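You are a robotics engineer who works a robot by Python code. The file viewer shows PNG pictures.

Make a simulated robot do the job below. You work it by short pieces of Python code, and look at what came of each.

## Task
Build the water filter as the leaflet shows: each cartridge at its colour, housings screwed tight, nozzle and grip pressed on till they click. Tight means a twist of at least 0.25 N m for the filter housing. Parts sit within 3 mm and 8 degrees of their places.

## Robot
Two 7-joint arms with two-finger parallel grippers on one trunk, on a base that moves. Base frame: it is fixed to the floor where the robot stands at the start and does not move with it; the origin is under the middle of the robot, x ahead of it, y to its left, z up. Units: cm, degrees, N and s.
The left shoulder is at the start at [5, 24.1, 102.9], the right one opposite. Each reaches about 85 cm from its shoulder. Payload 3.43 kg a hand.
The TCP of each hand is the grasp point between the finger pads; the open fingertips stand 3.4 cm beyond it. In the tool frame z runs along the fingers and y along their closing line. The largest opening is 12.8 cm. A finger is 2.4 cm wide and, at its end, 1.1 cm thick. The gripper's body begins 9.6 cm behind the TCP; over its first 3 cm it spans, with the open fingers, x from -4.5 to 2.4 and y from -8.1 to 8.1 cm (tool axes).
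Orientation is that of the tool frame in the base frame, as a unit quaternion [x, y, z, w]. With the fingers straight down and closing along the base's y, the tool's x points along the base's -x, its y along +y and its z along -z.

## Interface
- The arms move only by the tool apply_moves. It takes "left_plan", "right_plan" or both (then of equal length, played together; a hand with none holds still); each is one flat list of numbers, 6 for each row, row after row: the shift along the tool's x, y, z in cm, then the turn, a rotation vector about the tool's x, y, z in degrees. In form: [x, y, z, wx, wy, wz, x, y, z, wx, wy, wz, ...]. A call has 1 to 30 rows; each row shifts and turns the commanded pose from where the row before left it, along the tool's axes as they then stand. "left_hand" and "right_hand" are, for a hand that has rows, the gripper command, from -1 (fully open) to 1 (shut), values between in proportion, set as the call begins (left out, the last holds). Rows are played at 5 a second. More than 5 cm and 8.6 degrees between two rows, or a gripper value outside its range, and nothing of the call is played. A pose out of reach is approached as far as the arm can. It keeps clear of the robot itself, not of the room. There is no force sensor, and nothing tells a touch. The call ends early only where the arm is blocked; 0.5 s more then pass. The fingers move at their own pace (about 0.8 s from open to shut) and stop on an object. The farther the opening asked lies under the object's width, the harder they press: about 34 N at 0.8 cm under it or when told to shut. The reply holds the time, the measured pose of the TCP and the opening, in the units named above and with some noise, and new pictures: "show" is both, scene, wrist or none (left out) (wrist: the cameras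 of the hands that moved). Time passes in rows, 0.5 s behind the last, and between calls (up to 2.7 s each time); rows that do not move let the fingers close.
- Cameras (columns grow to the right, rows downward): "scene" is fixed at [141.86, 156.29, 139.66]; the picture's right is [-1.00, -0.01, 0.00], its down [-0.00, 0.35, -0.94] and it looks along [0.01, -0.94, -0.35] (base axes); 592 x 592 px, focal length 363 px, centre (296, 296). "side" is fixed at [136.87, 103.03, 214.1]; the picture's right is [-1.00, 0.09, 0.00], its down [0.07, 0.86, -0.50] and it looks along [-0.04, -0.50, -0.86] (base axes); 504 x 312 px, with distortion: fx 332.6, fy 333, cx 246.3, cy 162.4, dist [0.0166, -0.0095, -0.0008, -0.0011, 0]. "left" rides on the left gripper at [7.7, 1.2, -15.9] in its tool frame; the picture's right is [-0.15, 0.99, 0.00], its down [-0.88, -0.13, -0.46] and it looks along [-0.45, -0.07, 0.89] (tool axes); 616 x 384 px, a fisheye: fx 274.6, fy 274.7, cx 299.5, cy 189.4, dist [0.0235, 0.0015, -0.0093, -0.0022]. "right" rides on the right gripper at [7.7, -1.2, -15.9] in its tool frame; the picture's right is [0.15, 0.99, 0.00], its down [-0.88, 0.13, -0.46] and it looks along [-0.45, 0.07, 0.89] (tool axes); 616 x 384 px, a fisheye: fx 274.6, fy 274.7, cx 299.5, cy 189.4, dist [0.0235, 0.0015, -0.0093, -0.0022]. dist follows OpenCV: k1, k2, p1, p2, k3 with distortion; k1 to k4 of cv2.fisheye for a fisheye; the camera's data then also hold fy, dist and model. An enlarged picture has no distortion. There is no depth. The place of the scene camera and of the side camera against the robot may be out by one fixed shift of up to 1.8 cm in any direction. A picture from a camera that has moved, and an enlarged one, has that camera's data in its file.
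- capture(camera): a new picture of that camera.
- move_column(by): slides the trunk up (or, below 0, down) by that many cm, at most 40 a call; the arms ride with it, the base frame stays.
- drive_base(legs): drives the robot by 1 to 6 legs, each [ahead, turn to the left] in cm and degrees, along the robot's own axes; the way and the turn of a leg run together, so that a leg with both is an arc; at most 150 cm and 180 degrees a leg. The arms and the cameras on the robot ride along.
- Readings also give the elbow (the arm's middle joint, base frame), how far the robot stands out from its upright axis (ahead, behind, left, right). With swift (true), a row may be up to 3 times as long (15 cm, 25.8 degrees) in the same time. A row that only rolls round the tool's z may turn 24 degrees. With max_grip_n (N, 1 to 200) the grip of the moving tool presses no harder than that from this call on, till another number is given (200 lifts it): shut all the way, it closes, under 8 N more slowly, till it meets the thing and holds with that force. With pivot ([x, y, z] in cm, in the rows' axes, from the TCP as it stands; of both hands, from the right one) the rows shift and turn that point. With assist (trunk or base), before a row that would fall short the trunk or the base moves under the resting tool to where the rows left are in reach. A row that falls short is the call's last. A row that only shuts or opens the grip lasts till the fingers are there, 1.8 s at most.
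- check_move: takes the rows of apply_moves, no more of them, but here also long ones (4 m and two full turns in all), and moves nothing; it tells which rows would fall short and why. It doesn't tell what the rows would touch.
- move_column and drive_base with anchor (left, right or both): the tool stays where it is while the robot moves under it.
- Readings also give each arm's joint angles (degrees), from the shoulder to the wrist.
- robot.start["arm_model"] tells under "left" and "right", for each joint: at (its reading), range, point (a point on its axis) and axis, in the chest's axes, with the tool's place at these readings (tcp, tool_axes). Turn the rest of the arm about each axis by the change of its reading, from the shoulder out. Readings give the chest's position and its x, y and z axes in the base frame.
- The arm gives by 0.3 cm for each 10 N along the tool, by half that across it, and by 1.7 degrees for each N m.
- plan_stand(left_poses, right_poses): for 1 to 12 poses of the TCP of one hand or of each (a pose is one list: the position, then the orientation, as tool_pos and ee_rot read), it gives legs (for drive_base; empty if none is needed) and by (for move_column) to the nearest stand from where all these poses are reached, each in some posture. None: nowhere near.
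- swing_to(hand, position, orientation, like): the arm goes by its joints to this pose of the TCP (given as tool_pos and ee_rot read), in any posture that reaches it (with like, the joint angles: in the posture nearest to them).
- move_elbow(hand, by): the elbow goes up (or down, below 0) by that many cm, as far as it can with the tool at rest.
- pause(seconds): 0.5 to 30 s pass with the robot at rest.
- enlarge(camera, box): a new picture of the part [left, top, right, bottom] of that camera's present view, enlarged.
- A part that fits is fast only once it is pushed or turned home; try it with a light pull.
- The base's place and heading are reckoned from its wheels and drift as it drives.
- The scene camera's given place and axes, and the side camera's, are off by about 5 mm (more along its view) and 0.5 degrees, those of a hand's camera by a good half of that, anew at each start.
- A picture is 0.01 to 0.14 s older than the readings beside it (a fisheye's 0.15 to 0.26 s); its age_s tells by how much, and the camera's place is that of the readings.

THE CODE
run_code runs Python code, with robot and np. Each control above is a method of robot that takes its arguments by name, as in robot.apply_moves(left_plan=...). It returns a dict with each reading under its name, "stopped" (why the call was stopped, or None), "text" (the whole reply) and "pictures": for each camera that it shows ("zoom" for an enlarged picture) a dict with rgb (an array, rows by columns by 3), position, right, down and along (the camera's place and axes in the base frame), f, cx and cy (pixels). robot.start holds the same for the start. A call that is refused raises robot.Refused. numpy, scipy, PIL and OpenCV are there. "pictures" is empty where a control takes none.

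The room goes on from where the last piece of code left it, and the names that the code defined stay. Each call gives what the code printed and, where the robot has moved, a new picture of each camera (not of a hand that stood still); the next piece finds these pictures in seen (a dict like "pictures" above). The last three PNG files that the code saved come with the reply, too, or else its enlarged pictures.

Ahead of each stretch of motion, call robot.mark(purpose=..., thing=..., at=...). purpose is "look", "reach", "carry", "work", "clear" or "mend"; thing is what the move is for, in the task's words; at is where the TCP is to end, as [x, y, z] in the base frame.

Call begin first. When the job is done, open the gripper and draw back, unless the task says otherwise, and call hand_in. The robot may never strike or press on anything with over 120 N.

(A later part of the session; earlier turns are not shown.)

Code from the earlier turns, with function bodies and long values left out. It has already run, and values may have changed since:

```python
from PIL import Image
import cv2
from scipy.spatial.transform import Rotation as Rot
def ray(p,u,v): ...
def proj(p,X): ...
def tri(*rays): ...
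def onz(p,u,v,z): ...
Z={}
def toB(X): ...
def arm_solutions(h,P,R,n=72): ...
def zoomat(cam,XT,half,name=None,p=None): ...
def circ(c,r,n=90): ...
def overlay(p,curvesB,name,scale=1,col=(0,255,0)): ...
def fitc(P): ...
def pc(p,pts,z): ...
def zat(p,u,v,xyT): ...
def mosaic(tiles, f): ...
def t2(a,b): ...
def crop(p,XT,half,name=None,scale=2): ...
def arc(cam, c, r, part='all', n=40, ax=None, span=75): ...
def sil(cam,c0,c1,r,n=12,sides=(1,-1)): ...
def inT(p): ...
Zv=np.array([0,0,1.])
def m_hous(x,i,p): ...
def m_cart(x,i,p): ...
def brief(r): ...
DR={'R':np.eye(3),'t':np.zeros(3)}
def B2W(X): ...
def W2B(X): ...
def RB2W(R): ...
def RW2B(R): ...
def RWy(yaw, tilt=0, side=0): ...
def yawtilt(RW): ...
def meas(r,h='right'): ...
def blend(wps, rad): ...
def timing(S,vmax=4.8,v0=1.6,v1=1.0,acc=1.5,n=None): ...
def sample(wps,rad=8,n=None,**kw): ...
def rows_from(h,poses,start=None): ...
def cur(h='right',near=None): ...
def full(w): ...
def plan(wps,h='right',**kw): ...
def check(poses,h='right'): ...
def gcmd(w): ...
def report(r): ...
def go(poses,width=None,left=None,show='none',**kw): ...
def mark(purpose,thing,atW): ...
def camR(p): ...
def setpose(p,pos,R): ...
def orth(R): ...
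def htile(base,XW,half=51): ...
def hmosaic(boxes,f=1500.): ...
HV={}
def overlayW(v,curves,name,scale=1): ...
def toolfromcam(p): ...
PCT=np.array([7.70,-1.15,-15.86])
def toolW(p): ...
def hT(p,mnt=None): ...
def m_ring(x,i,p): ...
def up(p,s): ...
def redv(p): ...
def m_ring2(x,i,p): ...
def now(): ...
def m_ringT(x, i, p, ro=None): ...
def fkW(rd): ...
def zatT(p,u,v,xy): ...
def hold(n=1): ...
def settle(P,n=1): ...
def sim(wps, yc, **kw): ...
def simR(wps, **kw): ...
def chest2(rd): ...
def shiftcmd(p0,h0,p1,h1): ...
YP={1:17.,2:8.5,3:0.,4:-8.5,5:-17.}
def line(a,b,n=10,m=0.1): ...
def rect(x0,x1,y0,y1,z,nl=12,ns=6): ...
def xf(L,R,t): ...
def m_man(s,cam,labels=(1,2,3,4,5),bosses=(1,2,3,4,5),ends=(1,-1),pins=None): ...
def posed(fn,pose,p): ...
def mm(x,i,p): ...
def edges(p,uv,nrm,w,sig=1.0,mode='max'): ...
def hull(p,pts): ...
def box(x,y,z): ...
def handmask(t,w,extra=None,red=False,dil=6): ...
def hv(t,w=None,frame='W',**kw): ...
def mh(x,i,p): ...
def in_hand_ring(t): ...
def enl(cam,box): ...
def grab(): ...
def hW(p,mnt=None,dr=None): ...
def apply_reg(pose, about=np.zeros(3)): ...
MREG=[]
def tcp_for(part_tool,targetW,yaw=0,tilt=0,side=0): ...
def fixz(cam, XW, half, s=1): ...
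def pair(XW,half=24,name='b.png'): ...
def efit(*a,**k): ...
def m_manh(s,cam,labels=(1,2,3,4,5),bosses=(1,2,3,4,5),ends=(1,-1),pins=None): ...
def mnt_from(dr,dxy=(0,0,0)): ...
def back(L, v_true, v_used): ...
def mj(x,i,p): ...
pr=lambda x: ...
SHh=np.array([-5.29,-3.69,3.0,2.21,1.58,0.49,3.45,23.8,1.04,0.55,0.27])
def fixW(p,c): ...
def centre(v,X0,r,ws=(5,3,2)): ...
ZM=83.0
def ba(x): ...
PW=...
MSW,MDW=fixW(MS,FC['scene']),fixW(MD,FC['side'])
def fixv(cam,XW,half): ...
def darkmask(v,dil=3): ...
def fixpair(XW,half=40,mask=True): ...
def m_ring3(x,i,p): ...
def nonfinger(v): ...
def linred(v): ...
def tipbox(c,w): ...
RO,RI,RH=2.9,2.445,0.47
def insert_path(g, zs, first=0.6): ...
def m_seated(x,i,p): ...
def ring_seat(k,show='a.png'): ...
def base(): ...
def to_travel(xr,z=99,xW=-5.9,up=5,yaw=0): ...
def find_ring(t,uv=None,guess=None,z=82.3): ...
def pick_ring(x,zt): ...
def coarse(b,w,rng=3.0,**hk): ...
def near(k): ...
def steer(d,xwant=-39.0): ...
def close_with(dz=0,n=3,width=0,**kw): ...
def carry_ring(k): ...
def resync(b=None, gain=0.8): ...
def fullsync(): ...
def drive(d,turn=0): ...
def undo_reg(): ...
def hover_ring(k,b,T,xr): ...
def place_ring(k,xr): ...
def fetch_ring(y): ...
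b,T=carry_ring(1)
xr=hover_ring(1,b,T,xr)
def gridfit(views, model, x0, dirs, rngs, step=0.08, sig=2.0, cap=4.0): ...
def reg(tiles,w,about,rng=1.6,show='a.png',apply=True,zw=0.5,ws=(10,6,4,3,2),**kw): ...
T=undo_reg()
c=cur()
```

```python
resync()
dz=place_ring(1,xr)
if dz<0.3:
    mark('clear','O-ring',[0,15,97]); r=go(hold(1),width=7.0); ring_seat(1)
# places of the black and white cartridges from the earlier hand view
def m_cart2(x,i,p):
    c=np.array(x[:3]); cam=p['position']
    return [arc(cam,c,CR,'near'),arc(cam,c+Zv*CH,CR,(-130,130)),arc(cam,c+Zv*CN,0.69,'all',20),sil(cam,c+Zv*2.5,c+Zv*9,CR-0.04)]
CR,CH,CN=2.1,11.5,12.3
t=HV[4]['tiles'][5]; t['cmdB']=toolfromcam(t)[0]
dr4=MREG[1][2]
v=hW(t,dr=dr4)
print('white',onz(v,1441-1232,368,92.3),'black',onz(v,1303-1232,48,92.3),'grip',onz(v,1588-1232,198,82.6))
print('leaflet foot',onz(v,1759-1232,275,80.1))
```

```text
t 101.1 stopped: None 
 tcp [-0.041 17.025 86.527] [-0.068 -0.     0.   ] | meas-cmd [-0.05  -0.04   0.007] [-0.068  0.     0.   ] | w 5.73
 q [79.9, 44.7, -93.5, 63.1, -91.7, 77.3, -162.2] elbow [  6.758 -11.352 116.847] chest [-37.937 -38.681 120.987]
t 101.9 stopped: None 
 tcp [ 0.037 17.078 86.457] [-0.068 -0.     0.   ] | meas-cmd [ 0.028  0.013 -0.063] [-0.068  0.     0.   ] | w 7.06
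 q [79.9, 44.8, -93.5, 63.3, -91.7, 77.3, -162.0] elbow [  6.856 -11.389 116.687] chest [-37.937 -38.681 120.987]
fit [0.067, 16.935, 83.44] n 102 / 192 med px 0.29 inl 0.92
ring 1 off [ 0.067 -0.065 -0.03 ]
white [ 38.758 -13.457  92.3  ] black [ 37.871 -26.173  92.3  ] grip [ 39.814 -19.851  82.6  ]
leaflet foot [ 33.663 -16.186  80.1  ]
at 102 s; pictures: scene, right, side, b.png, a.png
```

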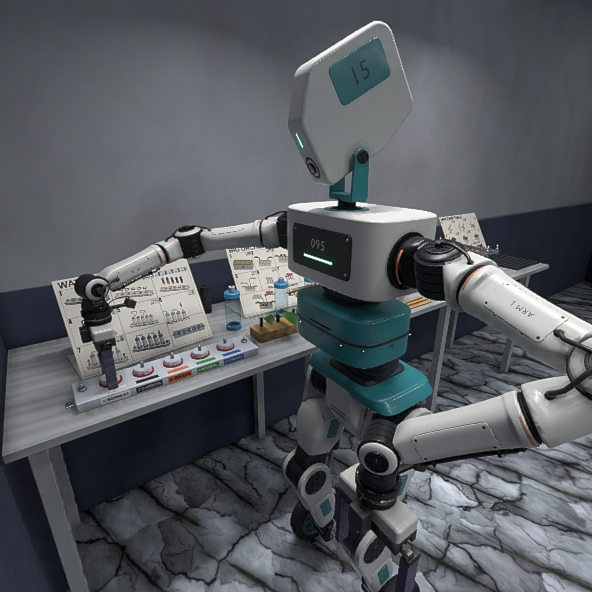

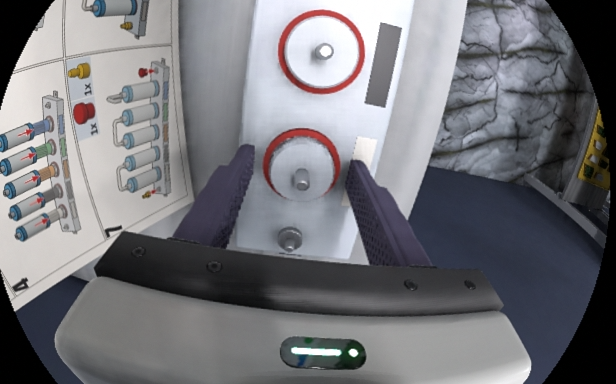

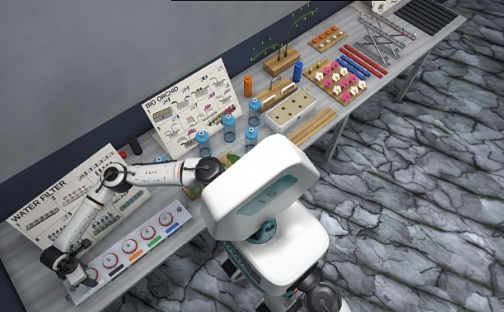

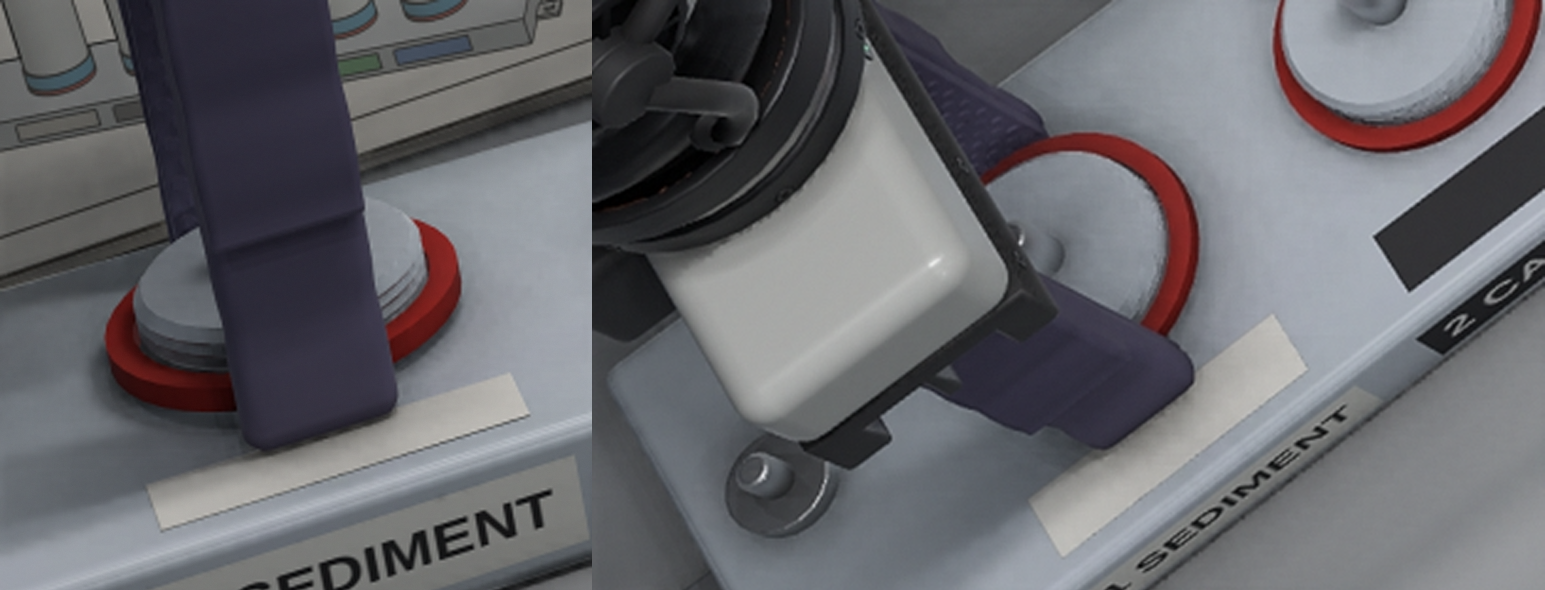

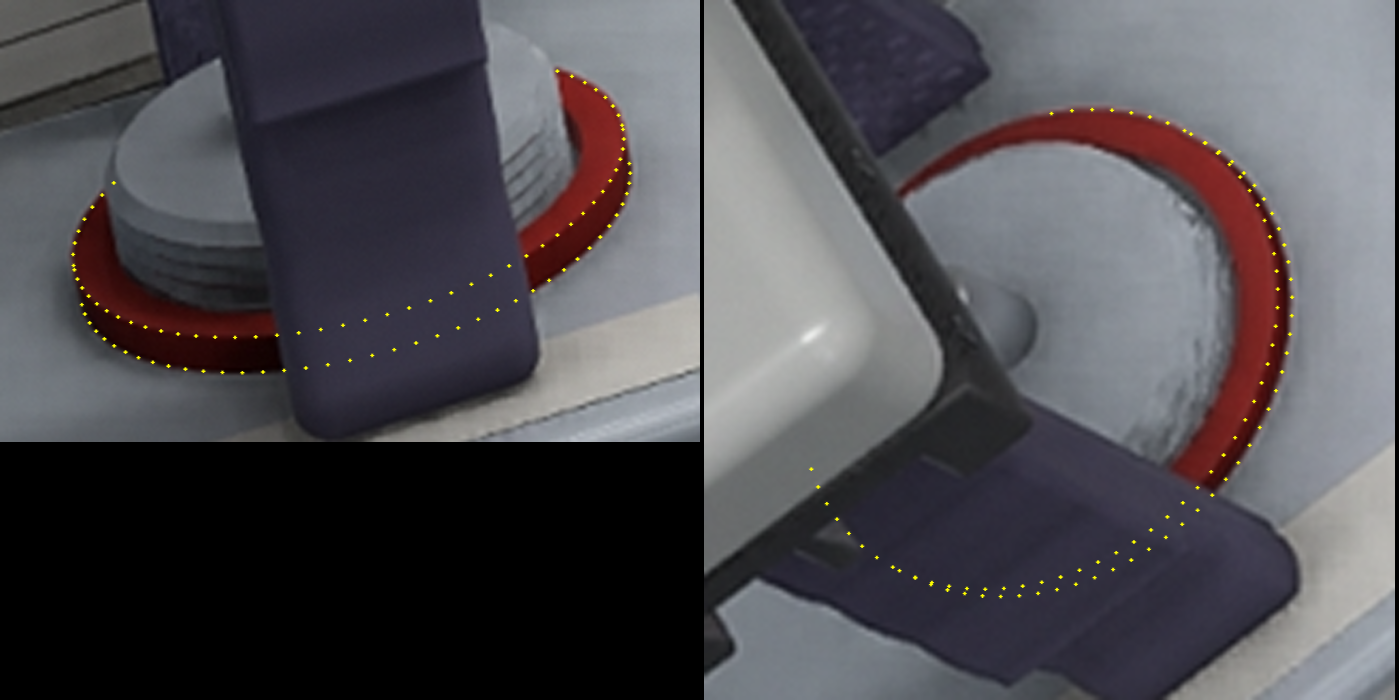

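```python
c=cur()
a=up(fixv('scene',c[:3]+[0,0,15],45),1.5); b_=up(fixv('side',c[:3]+[0,0,15],60),2.4)
Z['ha'],Z['hb']=a,b_
R=RWy(*c[3:])
camW=c[:3]+R@PCT
def boxlines(x,y,z,R,t):
    L=[]
    for zz in z: L.append(np.array([[x[0],y[0],zz],[x[1],y[0],zz],[x[1],y[1],zz],[x[0],y[1],zz],[x[0],y[0],zz]])@R.T+t)
    return L
L=[camW[None]]+boxlines((-2.4,2.4),(-7.6,7.6),(-9.6,-14.5),R,c[:3])+[circ(c[:3]+[0,0,23.6],4.5)]
overlay(a,L,'a.png'); overlay(b_,L,'b.png')
def tW(a,b): 
    X,e=tri(ray(MSW,a[0]*2,a[1]*2),ray(MDW,b[0]*1.5,b[1]*1.5)); return X
OBS={}
for k,a_,b2 in [('fl TL',(155,230),(25,875)),('fl TR',(558,160),(434,569)),('fl BL',(249,523),(266,1066)),('fl BR',(637,395),(600,777)),
 ('ol TL',(676,127),(561,415)),('ol TR',(921,95),(878,230)),('ol BL',(734,337),(690,637)),('ol BR',(975,277),(965,451)),('ol foot',(675,298),(601,539)),
 ('stem1 tip',(1007,132),(999,231)),('stem1 b',(1038,108),(1042,165)),('stem1 d',(1095,121),(1119,175)),('stem2 top',(1145,57),(1197,29))]:
    OBS[k]=tW(a_,b2); print(k,OBS[k])
v=hW(HV[4]['tiles'][5],dr=dr4)
print('wall/table',onz(v,1490-1232,40,80.0),onz(v,1580-1232,275,80.0),onz(MSW,2*645,2*299,80.0),onz(MDW,1.5*580,1.5*540,80))
```

```text
fl TL [ 24.431  24.677 106.535]
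fl TR [ 29.426 -16.894 106.462]
fl BL [ 9.673 22.845 80.744]
fl BR [ 14.733 -18.666  80.335]
ol TL [ 37.731 -36.351 106.565]
ol TR [ 37.46  -78.177 106.483]
ol BL [ 22.876 -36.184  80.634]
ol BR [ 22.887 -78.273  80.302]
ol foot [ 41.536 -36.152  80.289]
stem1 tip [ 34.316 -93.849  99.129]
stem1 b [  37.638 -103.782  101.438]
stem1 d [  31.795 -111.732   99.237]
stem2 top [  37.954 -130.211  107.794]
wall/table [ 44.874 -26.708  80.   ] [ 44.762 -14.312  80.   ] [ 44.359 -32.68   80.   ] [ 43.324 -34.168  80.   ]
at 102 s; pictures: a.png, b.png
```

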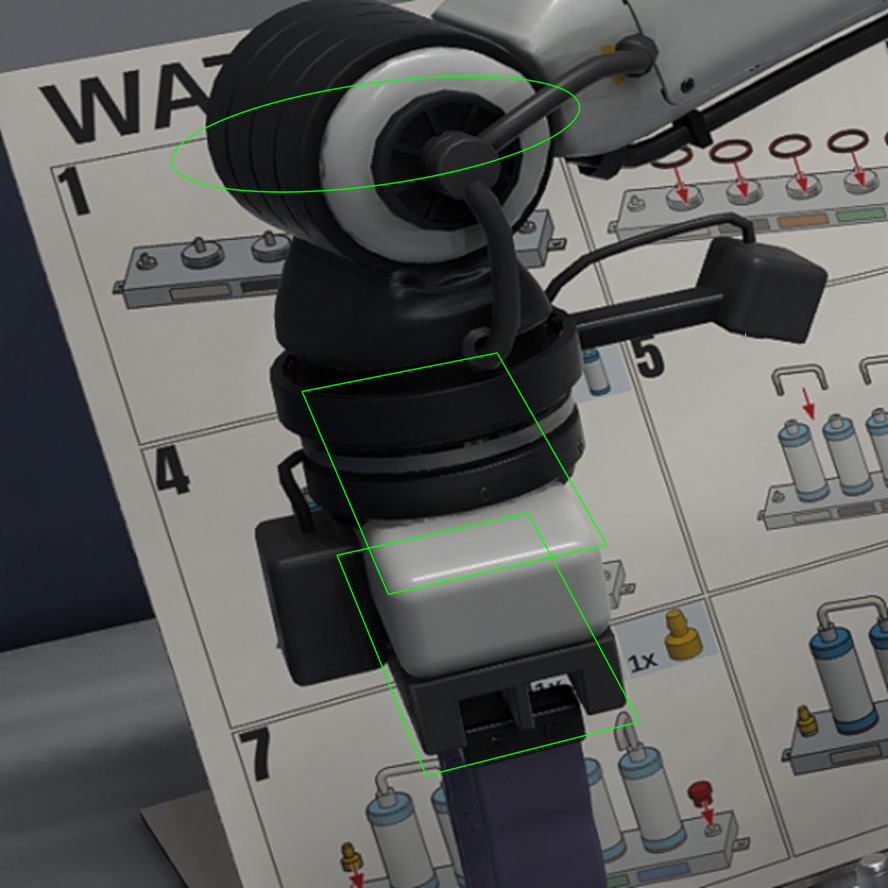

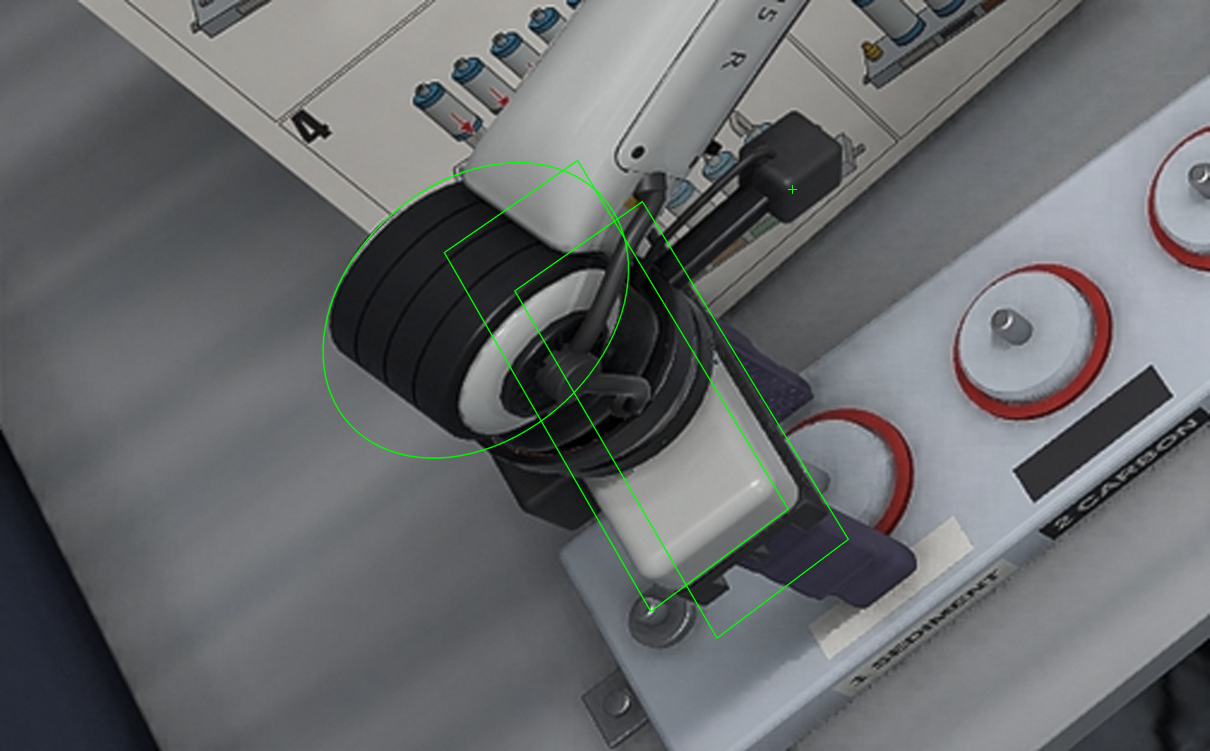

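```python
ZT=80.05
CY={}  # upright cylinders: name -> (x,y,r,z0,z1)
def addcart(n,x,y,z0): CY[n]=[(x,y,2.12,z0,z0+11.5),(x,y,0.75,z0,z0+12.3)]
def addhous(n,x,y,z0): CY[n]=[(x,y,2.92,z0,z0+14.6),(x,y,1.12,z0,z0+16.6)]
for n in ('black','green','orange','blue'): addcart(n,*PW[n+'_top'][:2],ZT)
addcart('white',38.8,-13.5,ZT)
for i in range(1,6): addhous('h%d'%i,*PW['h%d_top'%i][:2],ZT)
for k in YP: CY['pin%d'%k]=[(0,YP[k],2.4,ZM,ZM+1.6),(0,YP[k],0.5,ZM,ZM+3.45)]
CY['grip']=[(39.9,-20.0,1.6,ZT,ZT+2.6)]; CY['nozzle']=[(10.9,-113,1.2,ZT,ZT+3.4)]
BX={'manifold':((-5.9,5.1),(-26.2,26.2),(ZT,ZM)),'planter':((-0.2,12),(-108,-81.5),(ZT,88.9)),'leaves':((-8,11),(-59,-30),(ZT,88)),
    'tubeblock':((15.5,27),(-112,-85),(ZT,83)),'stemblock':((31,42),(-129,-106),(ZT,84.5)),'flowers':((-9,22),(-141,-120),(ZT,85.5)),'table':((-12,45),(-225,41),(76,ZT)),
    'wall':((44.7,60),(-300,60),(0,250)),'wall2':((-200,60),(40,60),(0,250))}
QD={'filter leaflet':[OBS[k] for k in ('fl BL','fl BR','fl TR','fl TL')],'orchid leaflet':[OBS[k] for k in ('ol BL','ol BR','ol TR','ol TL')]}
SG={'stem1':[(OBS['stem1 tip'],np.array([35.5,-104,100.])),(np.array([35.5,-104,100.]),np.array([35.5,-113,98.5])),(np.array([35.5,-114,98.]),np.array([36,-115,84.]))],
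    'stem2':[(np.array([36,-120,84.]),np.array([36,-123,104.])),(np.array([36,-123,104.]),np.array([36,-140,106.]))]}
def dists(P,skip=()):
    out={}
    for n,cs in CY.items():
        if n in skip: continue
        out[n]=min(np.hypot(np.maximum(np.hypot(P[:,0]-x,P[:,1]-y)-r,0),np.maximum(np.maximum(z0-P[:,2],P[:,2]-z1),0)).min() for x,y,r,z0,z1 in cs)
    for n,b in BX.items():
        if n in skip: continue
        b=np.array(b); out[n]=np.linalg.norm(np.maximum(np.maximum(b[:,0]-P,P-b[:,1]),0),axis=1).min()
    for n,q in QD.items():
        o=q[0]; u=q[1]-q[0]; v=q[3]-q[0]; a=np.clip((P-o)@u/(u@u),0,1); b=np.clip((P-o)@v/(v@v),0,1)
        out[n]=np.linalg.norm(P-o-np.outer(a,u)-np.outer(b,v),axis=1).min()-0.3
    for n,ss in SG.items():
        if n in skip: continue
        out[n]=min(np.linalg.norm(P-a-np.outer(np.clip((P-a)@(b-a)/((b-a)@(b-a)),0,1),b-a),axis=1).min() for a,b in ss)-(3.0 if n[:4]=='stem' else 0.55)
    return out
def boxpts(x,y,z,s=0.8):
    g=[np.linspace(a,b,max(2,int(abs(b-a)/s)+2)) for a,b in (x,y,z)]
    return np.stack(np.meshgrid(*g,indexing='ij'),-1).reshape(-1,3)
def cylpts(c,r,z0,z1,n=20):
    a=np.linspace(0,2*np.pi,n,endpoint=False); zs=np.linspace(z0,z1,max(2,int(abs(z1-z0))+1))
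    return np.array([[c[0]+rr*np.cos(t),c[1]+rr*np.sin(t),z] for z in zs for t in a for rr in ((r,r/2) if z in (z0,z1) else (r,))])
def handpts(w):
    L=[boxpts((-2.3,2.3),(-max(7.2,w/2+1.8),max(7.2,w/2+1.8)),(-9.6,-14.3),1.2),boxpts((-4.5,-2),(-2.2,2.2),(-9.6,-13.8),1.2),boxpts((6.7,9.7),(-2.6,0.2),(-15.4,-18.4),1.2),
       cylpts((0,0),3.9,-14,-20),cylpts((0,0),5.0,-20,-27.5)]
    for s in (1,-1):
        L+=[boxpts((-1.2,1.2),(s*w/2,s*(w/2+1.1)),(3.4,-0.8)),boxpts((-1.3,1.3),(s*w/2,s*(w/2+1.75)),(-0.8,-9.6))]
    return np.vstack(L)
def clear(poses,w,held=None,skip=(),lim=3.0,start=True):
    H=handpts(w); H=H if held is None else np.vstack([H,held])
    Q=np.vstack([cur()[None],poses]) if start else np.array(poses); Q=np.vstack([Q,(Q[1:]+Q[:-1])/2]); best={}
    for q in Q:
        for n,d in dists(H@RWy(*q[3:]).T+q[:3],skip).items():
            if d<best.get(n,(lim,))[0]: best[n]=(round(float(d),1),np.round(q[:4],1).tolist())
    print('clearance',best); return best
xb,yb=PW['black_top'][:2]
P=settle(plan([[0,17,98,0],[12,-8,108,-35],[33,-26.3,107,-85],[xb-0.2,yb,100.5,-90]],rad=[8,14,6],v0=1.5,v1=0.5))
print(len(P),check(P)); print(np.round(P[:,:4],1)); clear(P,7.0,skip=('manifold','pin1'))
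clear([[xb-0.2,yb,z,-90,0,0] for z in (100,96,92)],7.0,start=False);
```

```text
20 every row is in reach
[[  0.   17.1  88.   -0. ]
 [  0.   17.   90.8  -0. ]
 [  0.4  16.2  95.   -1.2]
 [  1.6  13.7  98.6  -4.6]
 [  3.3  10.1 100.8  -9.7]
 [  5.2   6.2 102.3 -15.1]
 [  7.1   2.3 103.8 -20.6]
 [  9.2  -1.5 105.2 -26.5]
 [ 11.6  -5.2 106.2 -33. ]
 [ 14.4  -8.8 107.  -40. ]
 [ 17.4 -12.2 107.4 -47.6]
 [ 20.6 -15.4 107.6 -55.4]
 [ 23.9 -18.4 107.4 -63.3]
 [ 27.2 -21.2 107.3 -71.2]
 [ 30.6 -24.1 106.9 -79.1]
 [ 34.2 -25.9 104.8 -85.6]
 [ 36.4 -26.3 102.4 -88.5]
 [ 37.6 -26.3 100.9 -89.7]
 [ 37.9 -26.3 100.5 -90. ]
 [ 37.9 -26.3 100.5 -90. ]]
clearance {'filter leaflet': (0.8, [28.9, -22.6, 107.1, -75.1]), 'wall': (1.8, [37.9, -26.3, 100.5, -90.0])}
clearance {'wall': (1.8, [37.9, -26.3, 100.0, -90.0]), 'black': (1.4, [37.9, -26.3, 94.0, -90.0]), 'orchid leaflet': (2.5, [37.9, -26.3, 94.0, -90.0])}
at 102 s; pictures: scene, side
```

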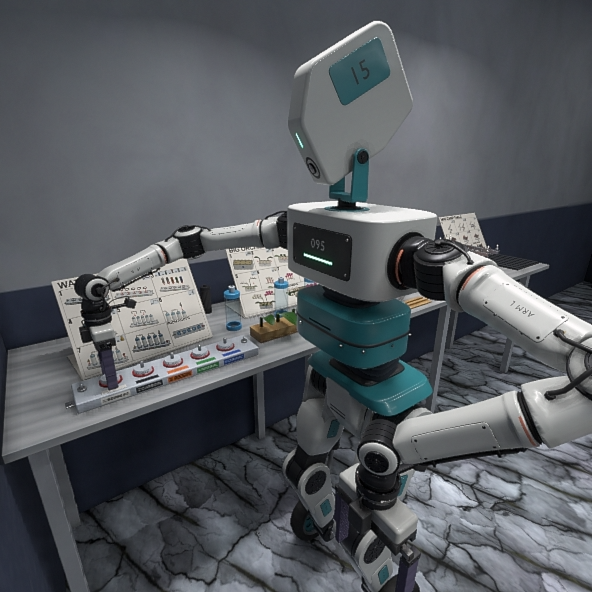

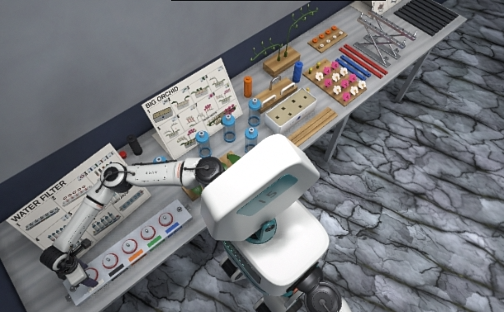

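```python
P=settle(plan([[0,16.8,95,0],[7,-6,103,-35],[21,-27,105,-75],[33,-26.5,103.5,-90],[37.2,-26.4,99.5,-90]],rad=[6,12,9,4],v0=1.5,v1=0.5),2)
print(len(P),check(P)); cl=clear(P,7.0,skip=('manifold','pin1'),lim=4)
assert min(v[0] for v in cl.values())>2.2
mark('reach','black cartridge',[xb,yb,92])
r=go(P,width=6.6)
b,t,R=now()
T=[htile(b,[xb,yb,88],60),htile(b,[38.8,-13.5,88],55),htile(b,[40,-20,81],45)]
Image.fromarray(np.hstack([t['rgb'] for t in T])).save('a.png')
```

```text
21 every row is in reach
clearance {'table': (3.1, [0.0, 17.1, 86.5, -0.0]), 'wall': (2.5, [37.2, -26.4, 99.5, -90.0]), 'orchid leaflet': (3.5, [37.2, -26.4, 99.5, -90.0])}
t 106.3 stopped: None 
 tcp [ 37.225 -26.446  99.497] [-90.129  -0.103  -0.051] | meas-cmd [ 0.025 -0.046 -0.003] [-0.129 -0.103 -0.051] | w 6.63
 q [83.0, 116.1, -84.6, 72.3, -86.8, 90.2, -134.6] elbow [ 14.685 -46.535 123.097] chest [-37.901 -38.683 121.187]
now [ 37.246 -26.495  99.443] [-90.162  -0.083  -0.129] | -cmd [ 0.046 -0.095 -0.057] [-0.162 -0.083 -0.129]
at 106 s; pictures: scene, right, side, a.png
```

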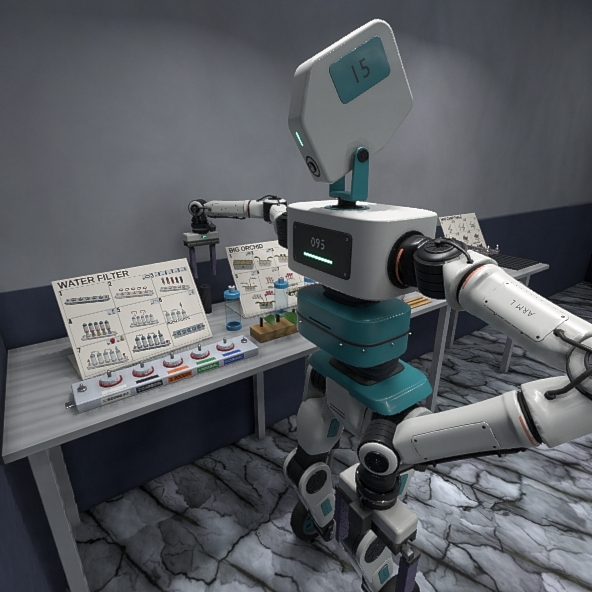

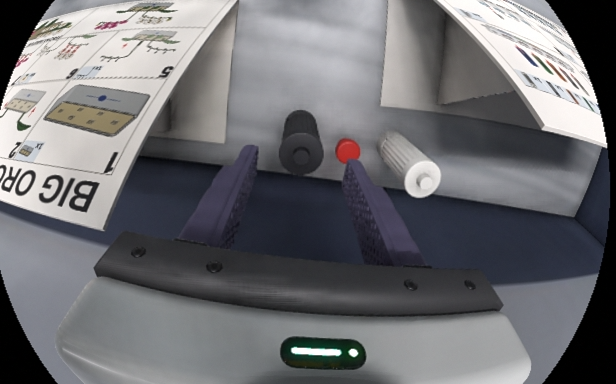

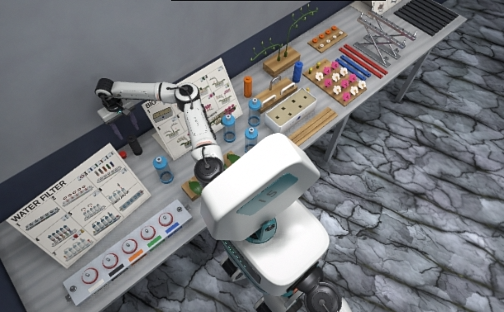

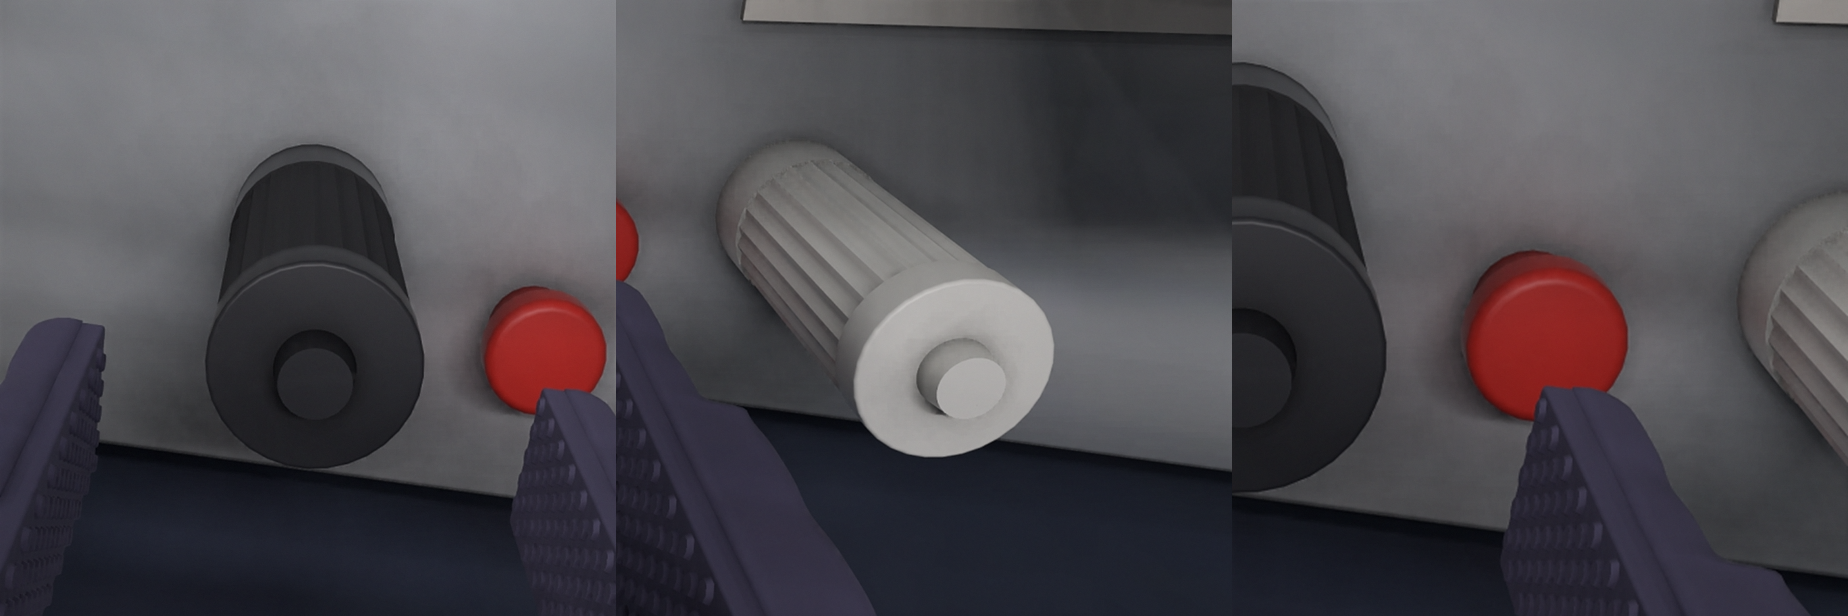

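```python
def m_cartg(c,cam,d,ax=Zv):
    # d: R, H(top face), N(nub top), nub r
    c=np.array(c); ax=np.array(ax)/np.linalg.norm(ax)
    return [arc(cam,c,d[0],'near',30,ax=ax,span=70),arc(cam,c+ax*d[1],d[0]-0.02,(75,285),36,ax=ax),arc(cam,c+ax*d[2],d[3],(80,280),16,ax=ax),
            sil(cam,c+ax*0.2,c+ax*1.8,d[0],4),sil(cam,c+ax*(d[1]-1.1),c+ax*(d[1]-0.2),d[0],3)]
for n in ('green','orange','black'):
    x=efit([MSW,MDW],lambda x,i,p:m_cartg(x[:3],p['position'],x[3:]),[*PW[n+'_top'][:2],80.2,2.1,11.3,12.1,0.69],ws=(5,3,2,2),show='c.png' if n=='green' else None)
vs=[hv(T[0],6.6),hv(T[1],6.6)]
print(onz(vs[0],315,384,92.3),onz(vs[1],971-616,389,92.3))
def mb(x,i,p): return m_cartg([x[2*i],x[2*i+1],x[4]],p['position'],x[5:])
x0=[*onz(vs[0],315,384,92.3)[:2],*onz(vs[1],971-616,389,92.3)[:2],80.2,2.08,11.3,12.1,0.69]
x=efit(vs,mb,x0,ws=(10,6,4,3,2),prior=lambda x:np.array([(x[5]-2.08)*300]),show='a.png')
for u,v_ in ((100,442),(510,497)): print('table edge',onz(vs[0],u,v_,x[4]))
```

```text
fit [-4.494, -66.721, 80.007, 2.088, 11.462, 12.305, 0.671] n 189 / 192 med px 0.08 inl 0.96
fit [30.782, -88.566, 80.057, 2.079, 11.492, 12.327, 0.667] n 182 / 192 med px 0.11 inl 0.96
fit [38.059, -26.321, 80.033, 2.093, 11.44, 12.289, 0.68] n 185 / 192 med px 0.09 inl 0.94
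[ 37.92  -26.271  92.3  ] [ 38.609 -13.492  92.3  ]
fit [37.814, -26.291, 38.48, -13.693, 80.795, 2.08, 10.975, 11.824, 0.69] n 181 / 192 med px 0.30 inl 0.80
table edge [ 44.779 -31.355  80.795]
table edge [ 44.772 -19.483  80.795]
at 106 s; pictures: c.png, a.png
```

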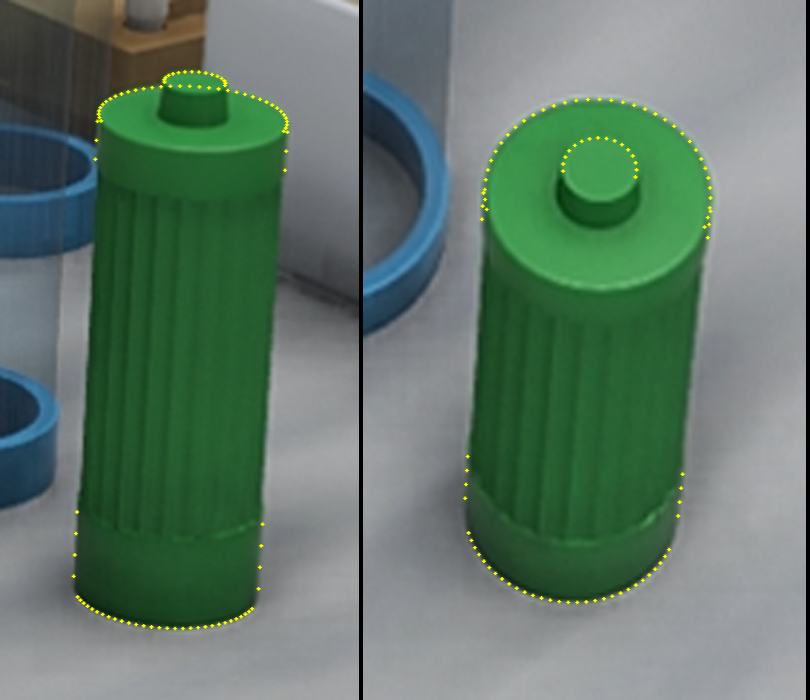

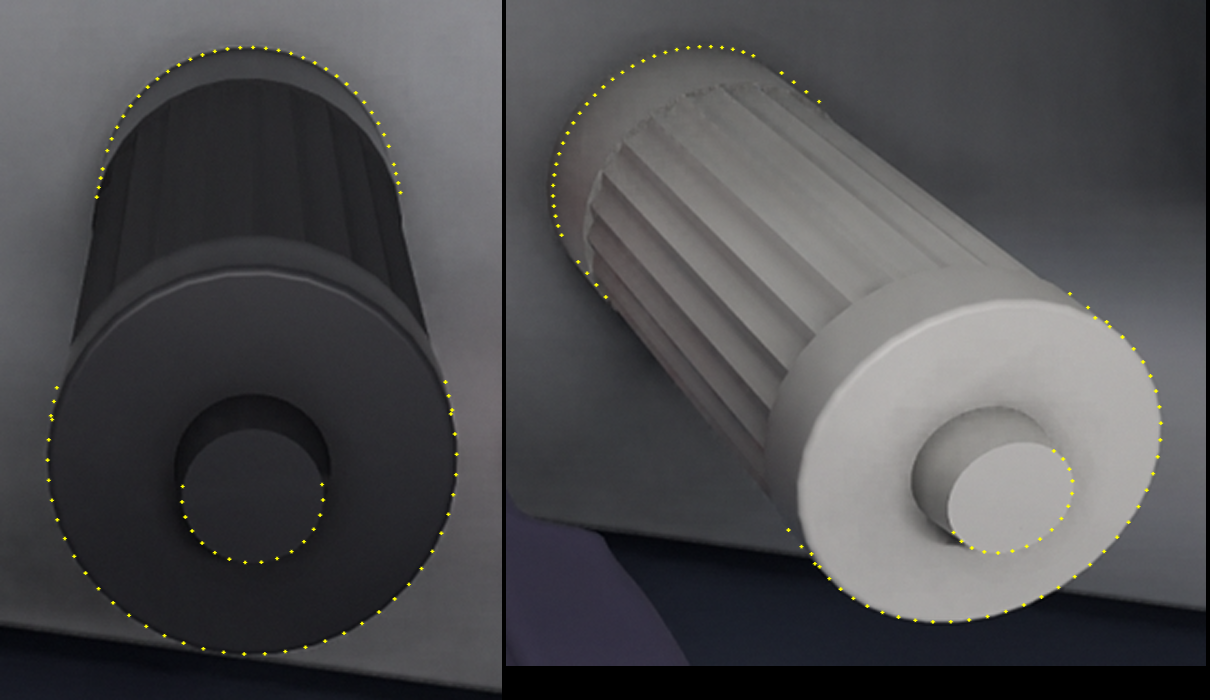

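```python
CD=np.array([2.1,11.5,12.3,0.695]); ZT=80.03
BX['wall']=((45.0,60),(-300,60),(0,250))
xk=efit([vs[0]],lambda x,i,p:m_cartg(x,p['position'],CD),[37.9,-26.3,80.05],ws=(8,4,3,2))
xw=efit([vs[1]],lambda x,i,p:m_cartg(x,p['position'],CD),[38.6,-13.5,80.05],ws=(8,4,3,2))
vg=hv(T[2],6.6)
xg=efit([vg],lambda x,i,p:[arc(p['position'],np.array([x[0],x[1],82.4]),x[2],(60,300),40)],[*onz(vg,1547-1232,340,82.4)[:2],1.55],ws=(10,6,3,2)); 
addcart('white',*xw[:2],ZT); CY['grip']=[(xg[0],xg[1],1.6,ZT,ZT+2.6)]
g=np.array([xk[0]-0.05,xk[1],ZT+11.5+0.3,-90,0,0])
P=plan([g+[0,0,5,0,0,0],g],rad=2.5,v1=0.5,acc=1.0,vmax=3)
clear(P,6.6)
mark('reach','black cartridge',g); r=go(P)
r=go(hold(1),width=0,max_grip_n=25)
def cart_in_hand(x0=None,show='a.png',w=4.2):
    t=enl('right',[240,100,360,220]); v=hv(t,w,'T',dil=3)
    def mod(x,i,p):
        ax=np.array([x[3],x[4],-1.]); ax/=np.linalg.norm(ax); return m_cartg(np.array(x[:3])-ax*CD[1],p['position'],CD,ax)
    x0=np.array([0,0,0.3,0,0.]) if x0 is None else np.array(x0)
    x0=gridfit([v],mod,x0,np.eye(5)[:3],(0.6,0.2,0.6),step=0.07)
    x=efit([v],mod,x0,ws=(8,5,3,2),show=show,prior=lambda x:x[3:5]*100)
    ax=np.array([x[3],x[4],-1.]); ax/=np.linalg.norm(ax); bot=x[:3]-ax*CD[1]; print('top',x[:3],'bottom',bot,'tilt deg',np.degrees(x[3:5]))
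    return x,bot
xc,bot=cart_in_hand()
```

```text
fit [38.008, -26.268, 79.815] n 95 / 96 med px 0.48 inl 0.79
fit [38.591, -13.525, 79.992] n 89 / 96 med px 0.40 inl 0.72
fit [39.967, -19.818, 1.588] n 26 / 40 med px 0.26 inl 1.00
clearance {'wall': (2.0, [38.0, -26.3, 93.6, -90.0]), 'orchid leaflet': (2.5, [37.7, -26.3, 97.0, -90.0]), 'black': (1.1, [38.0, -26.3, 93.6, -90.0])}
t 107.7 stopped: None 
 tcp [ 38.063 -26.256  91.987] [-90.129  -0.103  -0.051] | meas-cmd [0.105 0.012 0.157] [-0.129 -0.103 -0.051] | w 6.63
 q [86.9, 113.3, -100.4, 68.4, -83.9, 78.3, -136.5] elbow [ 15.439 -45.022 121.487] chest [-37.901 -38.683 121.167]
t 109.8 stopped: None 
 tcp [ 38.067 -26.284  91.977] [-90.129  -0.103  -0.051] | meas-cmd [ 0.108 -0.016  0.147] [-0.129 -0.103 -0.051] | w 4.07
 q [86.9, 113.3, -100.4, 68.5, -83.9, 78.3, -136.5] elbow [ 15.439 -45.022 121.487] chest [-37.901 -38.683 121.167]
grid [0.03 0.01 0.24] score 193 next 152
fit [0.015, 0.026, 0.533, 0.0, 0.006] n 66 / 96 med px 0.17 inl 0.91
top [0.015 0.026 0.533] bottom [ 0.013 -0.046 12.033] tilt deg [0.007 0.359]
at 110 s; pictures: scene, right, side, a.png
```

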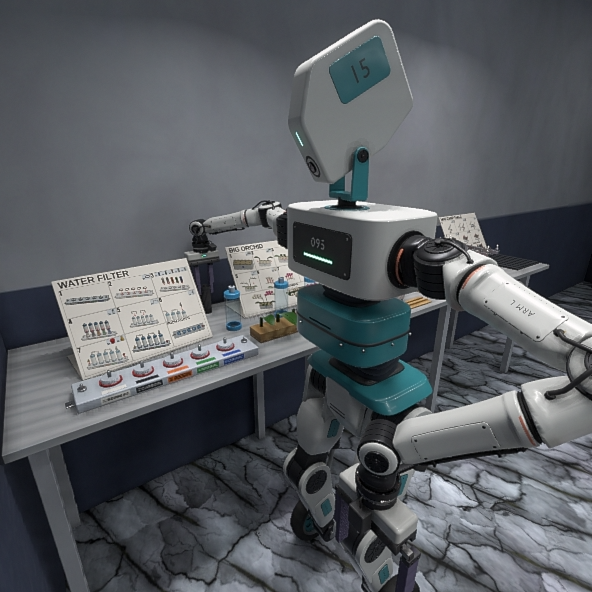

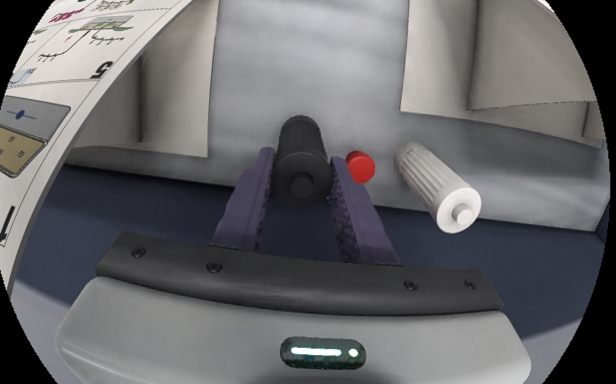

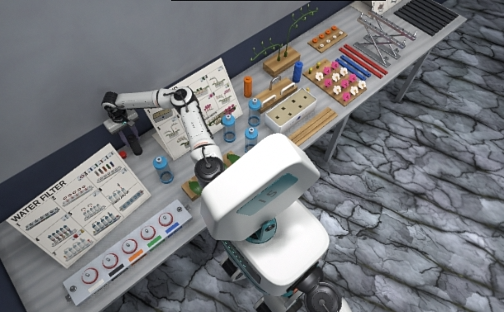

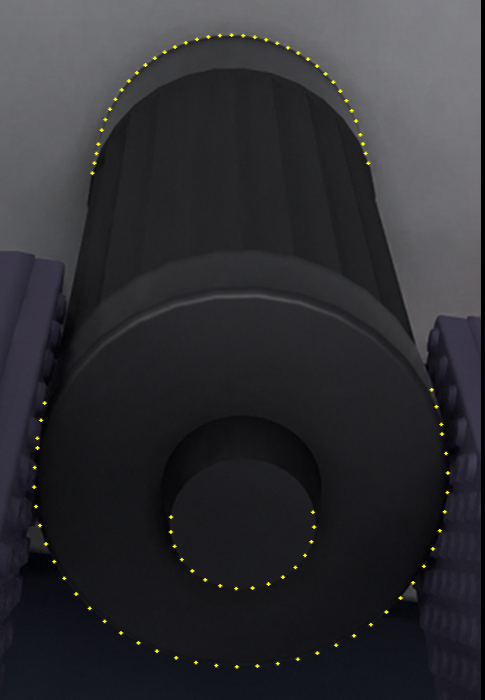

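```python
def cartpts(bot): return cylpts(bot[:2],2.12,bot[2]-11.5,bot[2])
PINTOP=ZM+3.45; SEAT=ZM+1.58
g=tcp_for(bot,[0,8.5,PINTOP+1.0])
c=cur()
P=settle(plan([[c[0]-0.2,c[1],103,-90],[29,-26,112,-88],[15,-21,112,-65],[2,4,106,-8],g+[0,0,2.5,0,0,0],g],rad=[7,6,8,6,2],v0=1.2,v1=0.4,acc=1.4),2)
print(len(P),check(P)); cl=clear(P,4.2,held=cartpts(bot),skip=('black','table'),lim=4); print(np.round(P[:,:4],1))
```

```text
22 every row is in reach
clearance {'grip': (3.1, [37.9, -26.3, 94.3, -90.0]), 'wall': (2.0, [38.0, -26.3, 91.8, -90.0]), 'orchid leaflet': (2.6, [37.9, -26.3, 94.3, -90.0]), 'pin2': (1.1, [-0.0, 8.5, 99.5, 0.0])}
[[ 37.9 -26.3  93.  -90. ]
 [ 37.9 -26.3  95.5 -90. ]
 [ 37.5 -26.3  99.4 -89.9]
 [ 36.1 -26.2 103.8 -89.6]
 [ 33.3 -26.1 107.5 -89. ]
 [ 29.7 -25.7 110.4 -86.9]
 [ 25.4 -24.7 111.8 -81.9]
 [ 21.  -23.1 112.  -74.9]
 [ 17.  -20.9 111.8 -67. ]
 [ 14.  -18.1 111.3 -58.9]
 [ 11.8 -14.8 110.5 -50.9]
 [ 10.  -11.3 109.7 -42.9]
 [  8.1  -7.8 108.8 -34.8]
 [  6.3  -4.2 108.  -26.8]
 [  4.5  -0.7 107.1 -18.8]
 [  2.6   2.9 106.  -10.7]
 [  0.9   6.4 103.9  -3.8]
 [  0.1   8.2 101.6  -0.5]
 [ -0.    8.5  99.9   0. ]
 [ -0.    8.5  99.5   0. ]
 [ -0.    8.5  99.5   0. ]
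 [ -0.    8.5  99.5   0. ]]
at 110 s; pictures: scene, side
```

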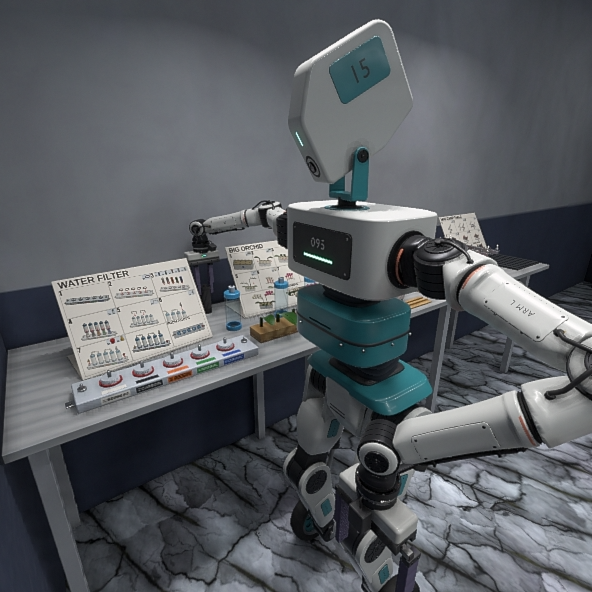

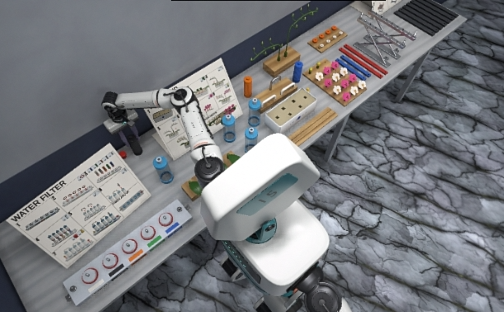

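```python
mark('carry','black cartridge',[0,8.5,SEAT+bot[2]])
r=go(P); del CY['black']
def cart_check(k,x0,bosses=None,rng=1.0):
    b,t,R=now()
    xc,bot=cart_in_hand(x0,show='c.png')
    T=[htile(b,[-2,YP[k]-4,ZM+1],51),htile(b,[-2,YP[k]+8,ZM],51)]
    ex=[cylpts(bot[:2],2.15,xc[2]-0.9,bot[2])]
    bs=tuple(j for j in near(k) if 'c%d'%j not in CY) if bosses is None else bosses
    reg(T,4.2,[0,YP[k],1.6],rng=rng,red=True,extra=ex,labels=near(k),bosses=bs,ends=(),show='b.png')
    c=cur(); Rm=toolW(b)[1]; print('bottom - pin top (hand)',c[:3]+Rm@bot-[0,YP[k],PINTOP],'axis tilt',np.degrees(Rm@np.array([xc[3],xc[4],-1]))[:2])
    fv=[fixv(cn,[0,YP[k],88],40) for cn in ('scene','side')]
    x=efit(fv,lambda x,i,p:[arc(p['position'],np.array(x),2.1,'near',30,span=80),sil(p['position'],np.array(x)+Zv*0.2,np.array(x)+Zv*1.8,2.1,8)],c[:3]+Rm@bot,ws=(6,4,3,2),show='a.png',prior=lambda x:(x-(c[:3]+Rm@bot))*1.0)
    print('bottom - pin top (fixed)',x-[0,YP[k],PINTOP])
    return xc,bot,b
xc,bot,b=cart_check(2,xc)
```

```text
t 114.3 stopped: None 
 tcp [-0.217  8.598 99.387] [ 0.041 -0.109  0.037] | meas-cmd [-0.171  0.085 -0.096] [ 0.041 -0.109  0.037] | w 4.07
 q [73.0, 60.1, -63.1, 93.2, -97.8, 102.3, -150.7] elbow [ 12.376 -18.18  116.947] chest [-38.016 -38.57  120.997]
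now [-0.043  8.594 99.364] [-0.146 -0.015 -0.024] | -cmd [ 0.003  0.081 -0.118] [-0.146 -0.015 -0.024]
grid [-0.04  0.01  0.03] score 274 next 203
fit [-0.06, 0.035, 0.668, -0.004, 0.006] n 76 / 96 med px 0.31 inl 0.91
top [-0.06   0.035  0.668] bottom [-0.019 -0.038 12.168] tilt deg [-0.205  0.365]
grid [0.12 0.05] score 448 next 273
fit [0.093, 0.058, 83.109, 0.0, 0.002, -0.191] n 119 / 540 med px 0.24 inl 0.95
seen at [ 0.121  8.558 84.709] rot [ 0.     0.002 -0.191]
DR [-0.767 -1.922 -0.022] -0.6060443311296616
bottom - pin top (hand) [-0.123 -0.029  0.756] axis tilt [-0.39  0.22]
fit [-0.05, 8.465, 87.463] n 91 / 92 med px 0.20 inl 0.90
bottom - pin top (fixed) [-0.05  -0.035  1.013]
at 114 s; pictures: scene, right, side, c.png, b.png, a.png
```

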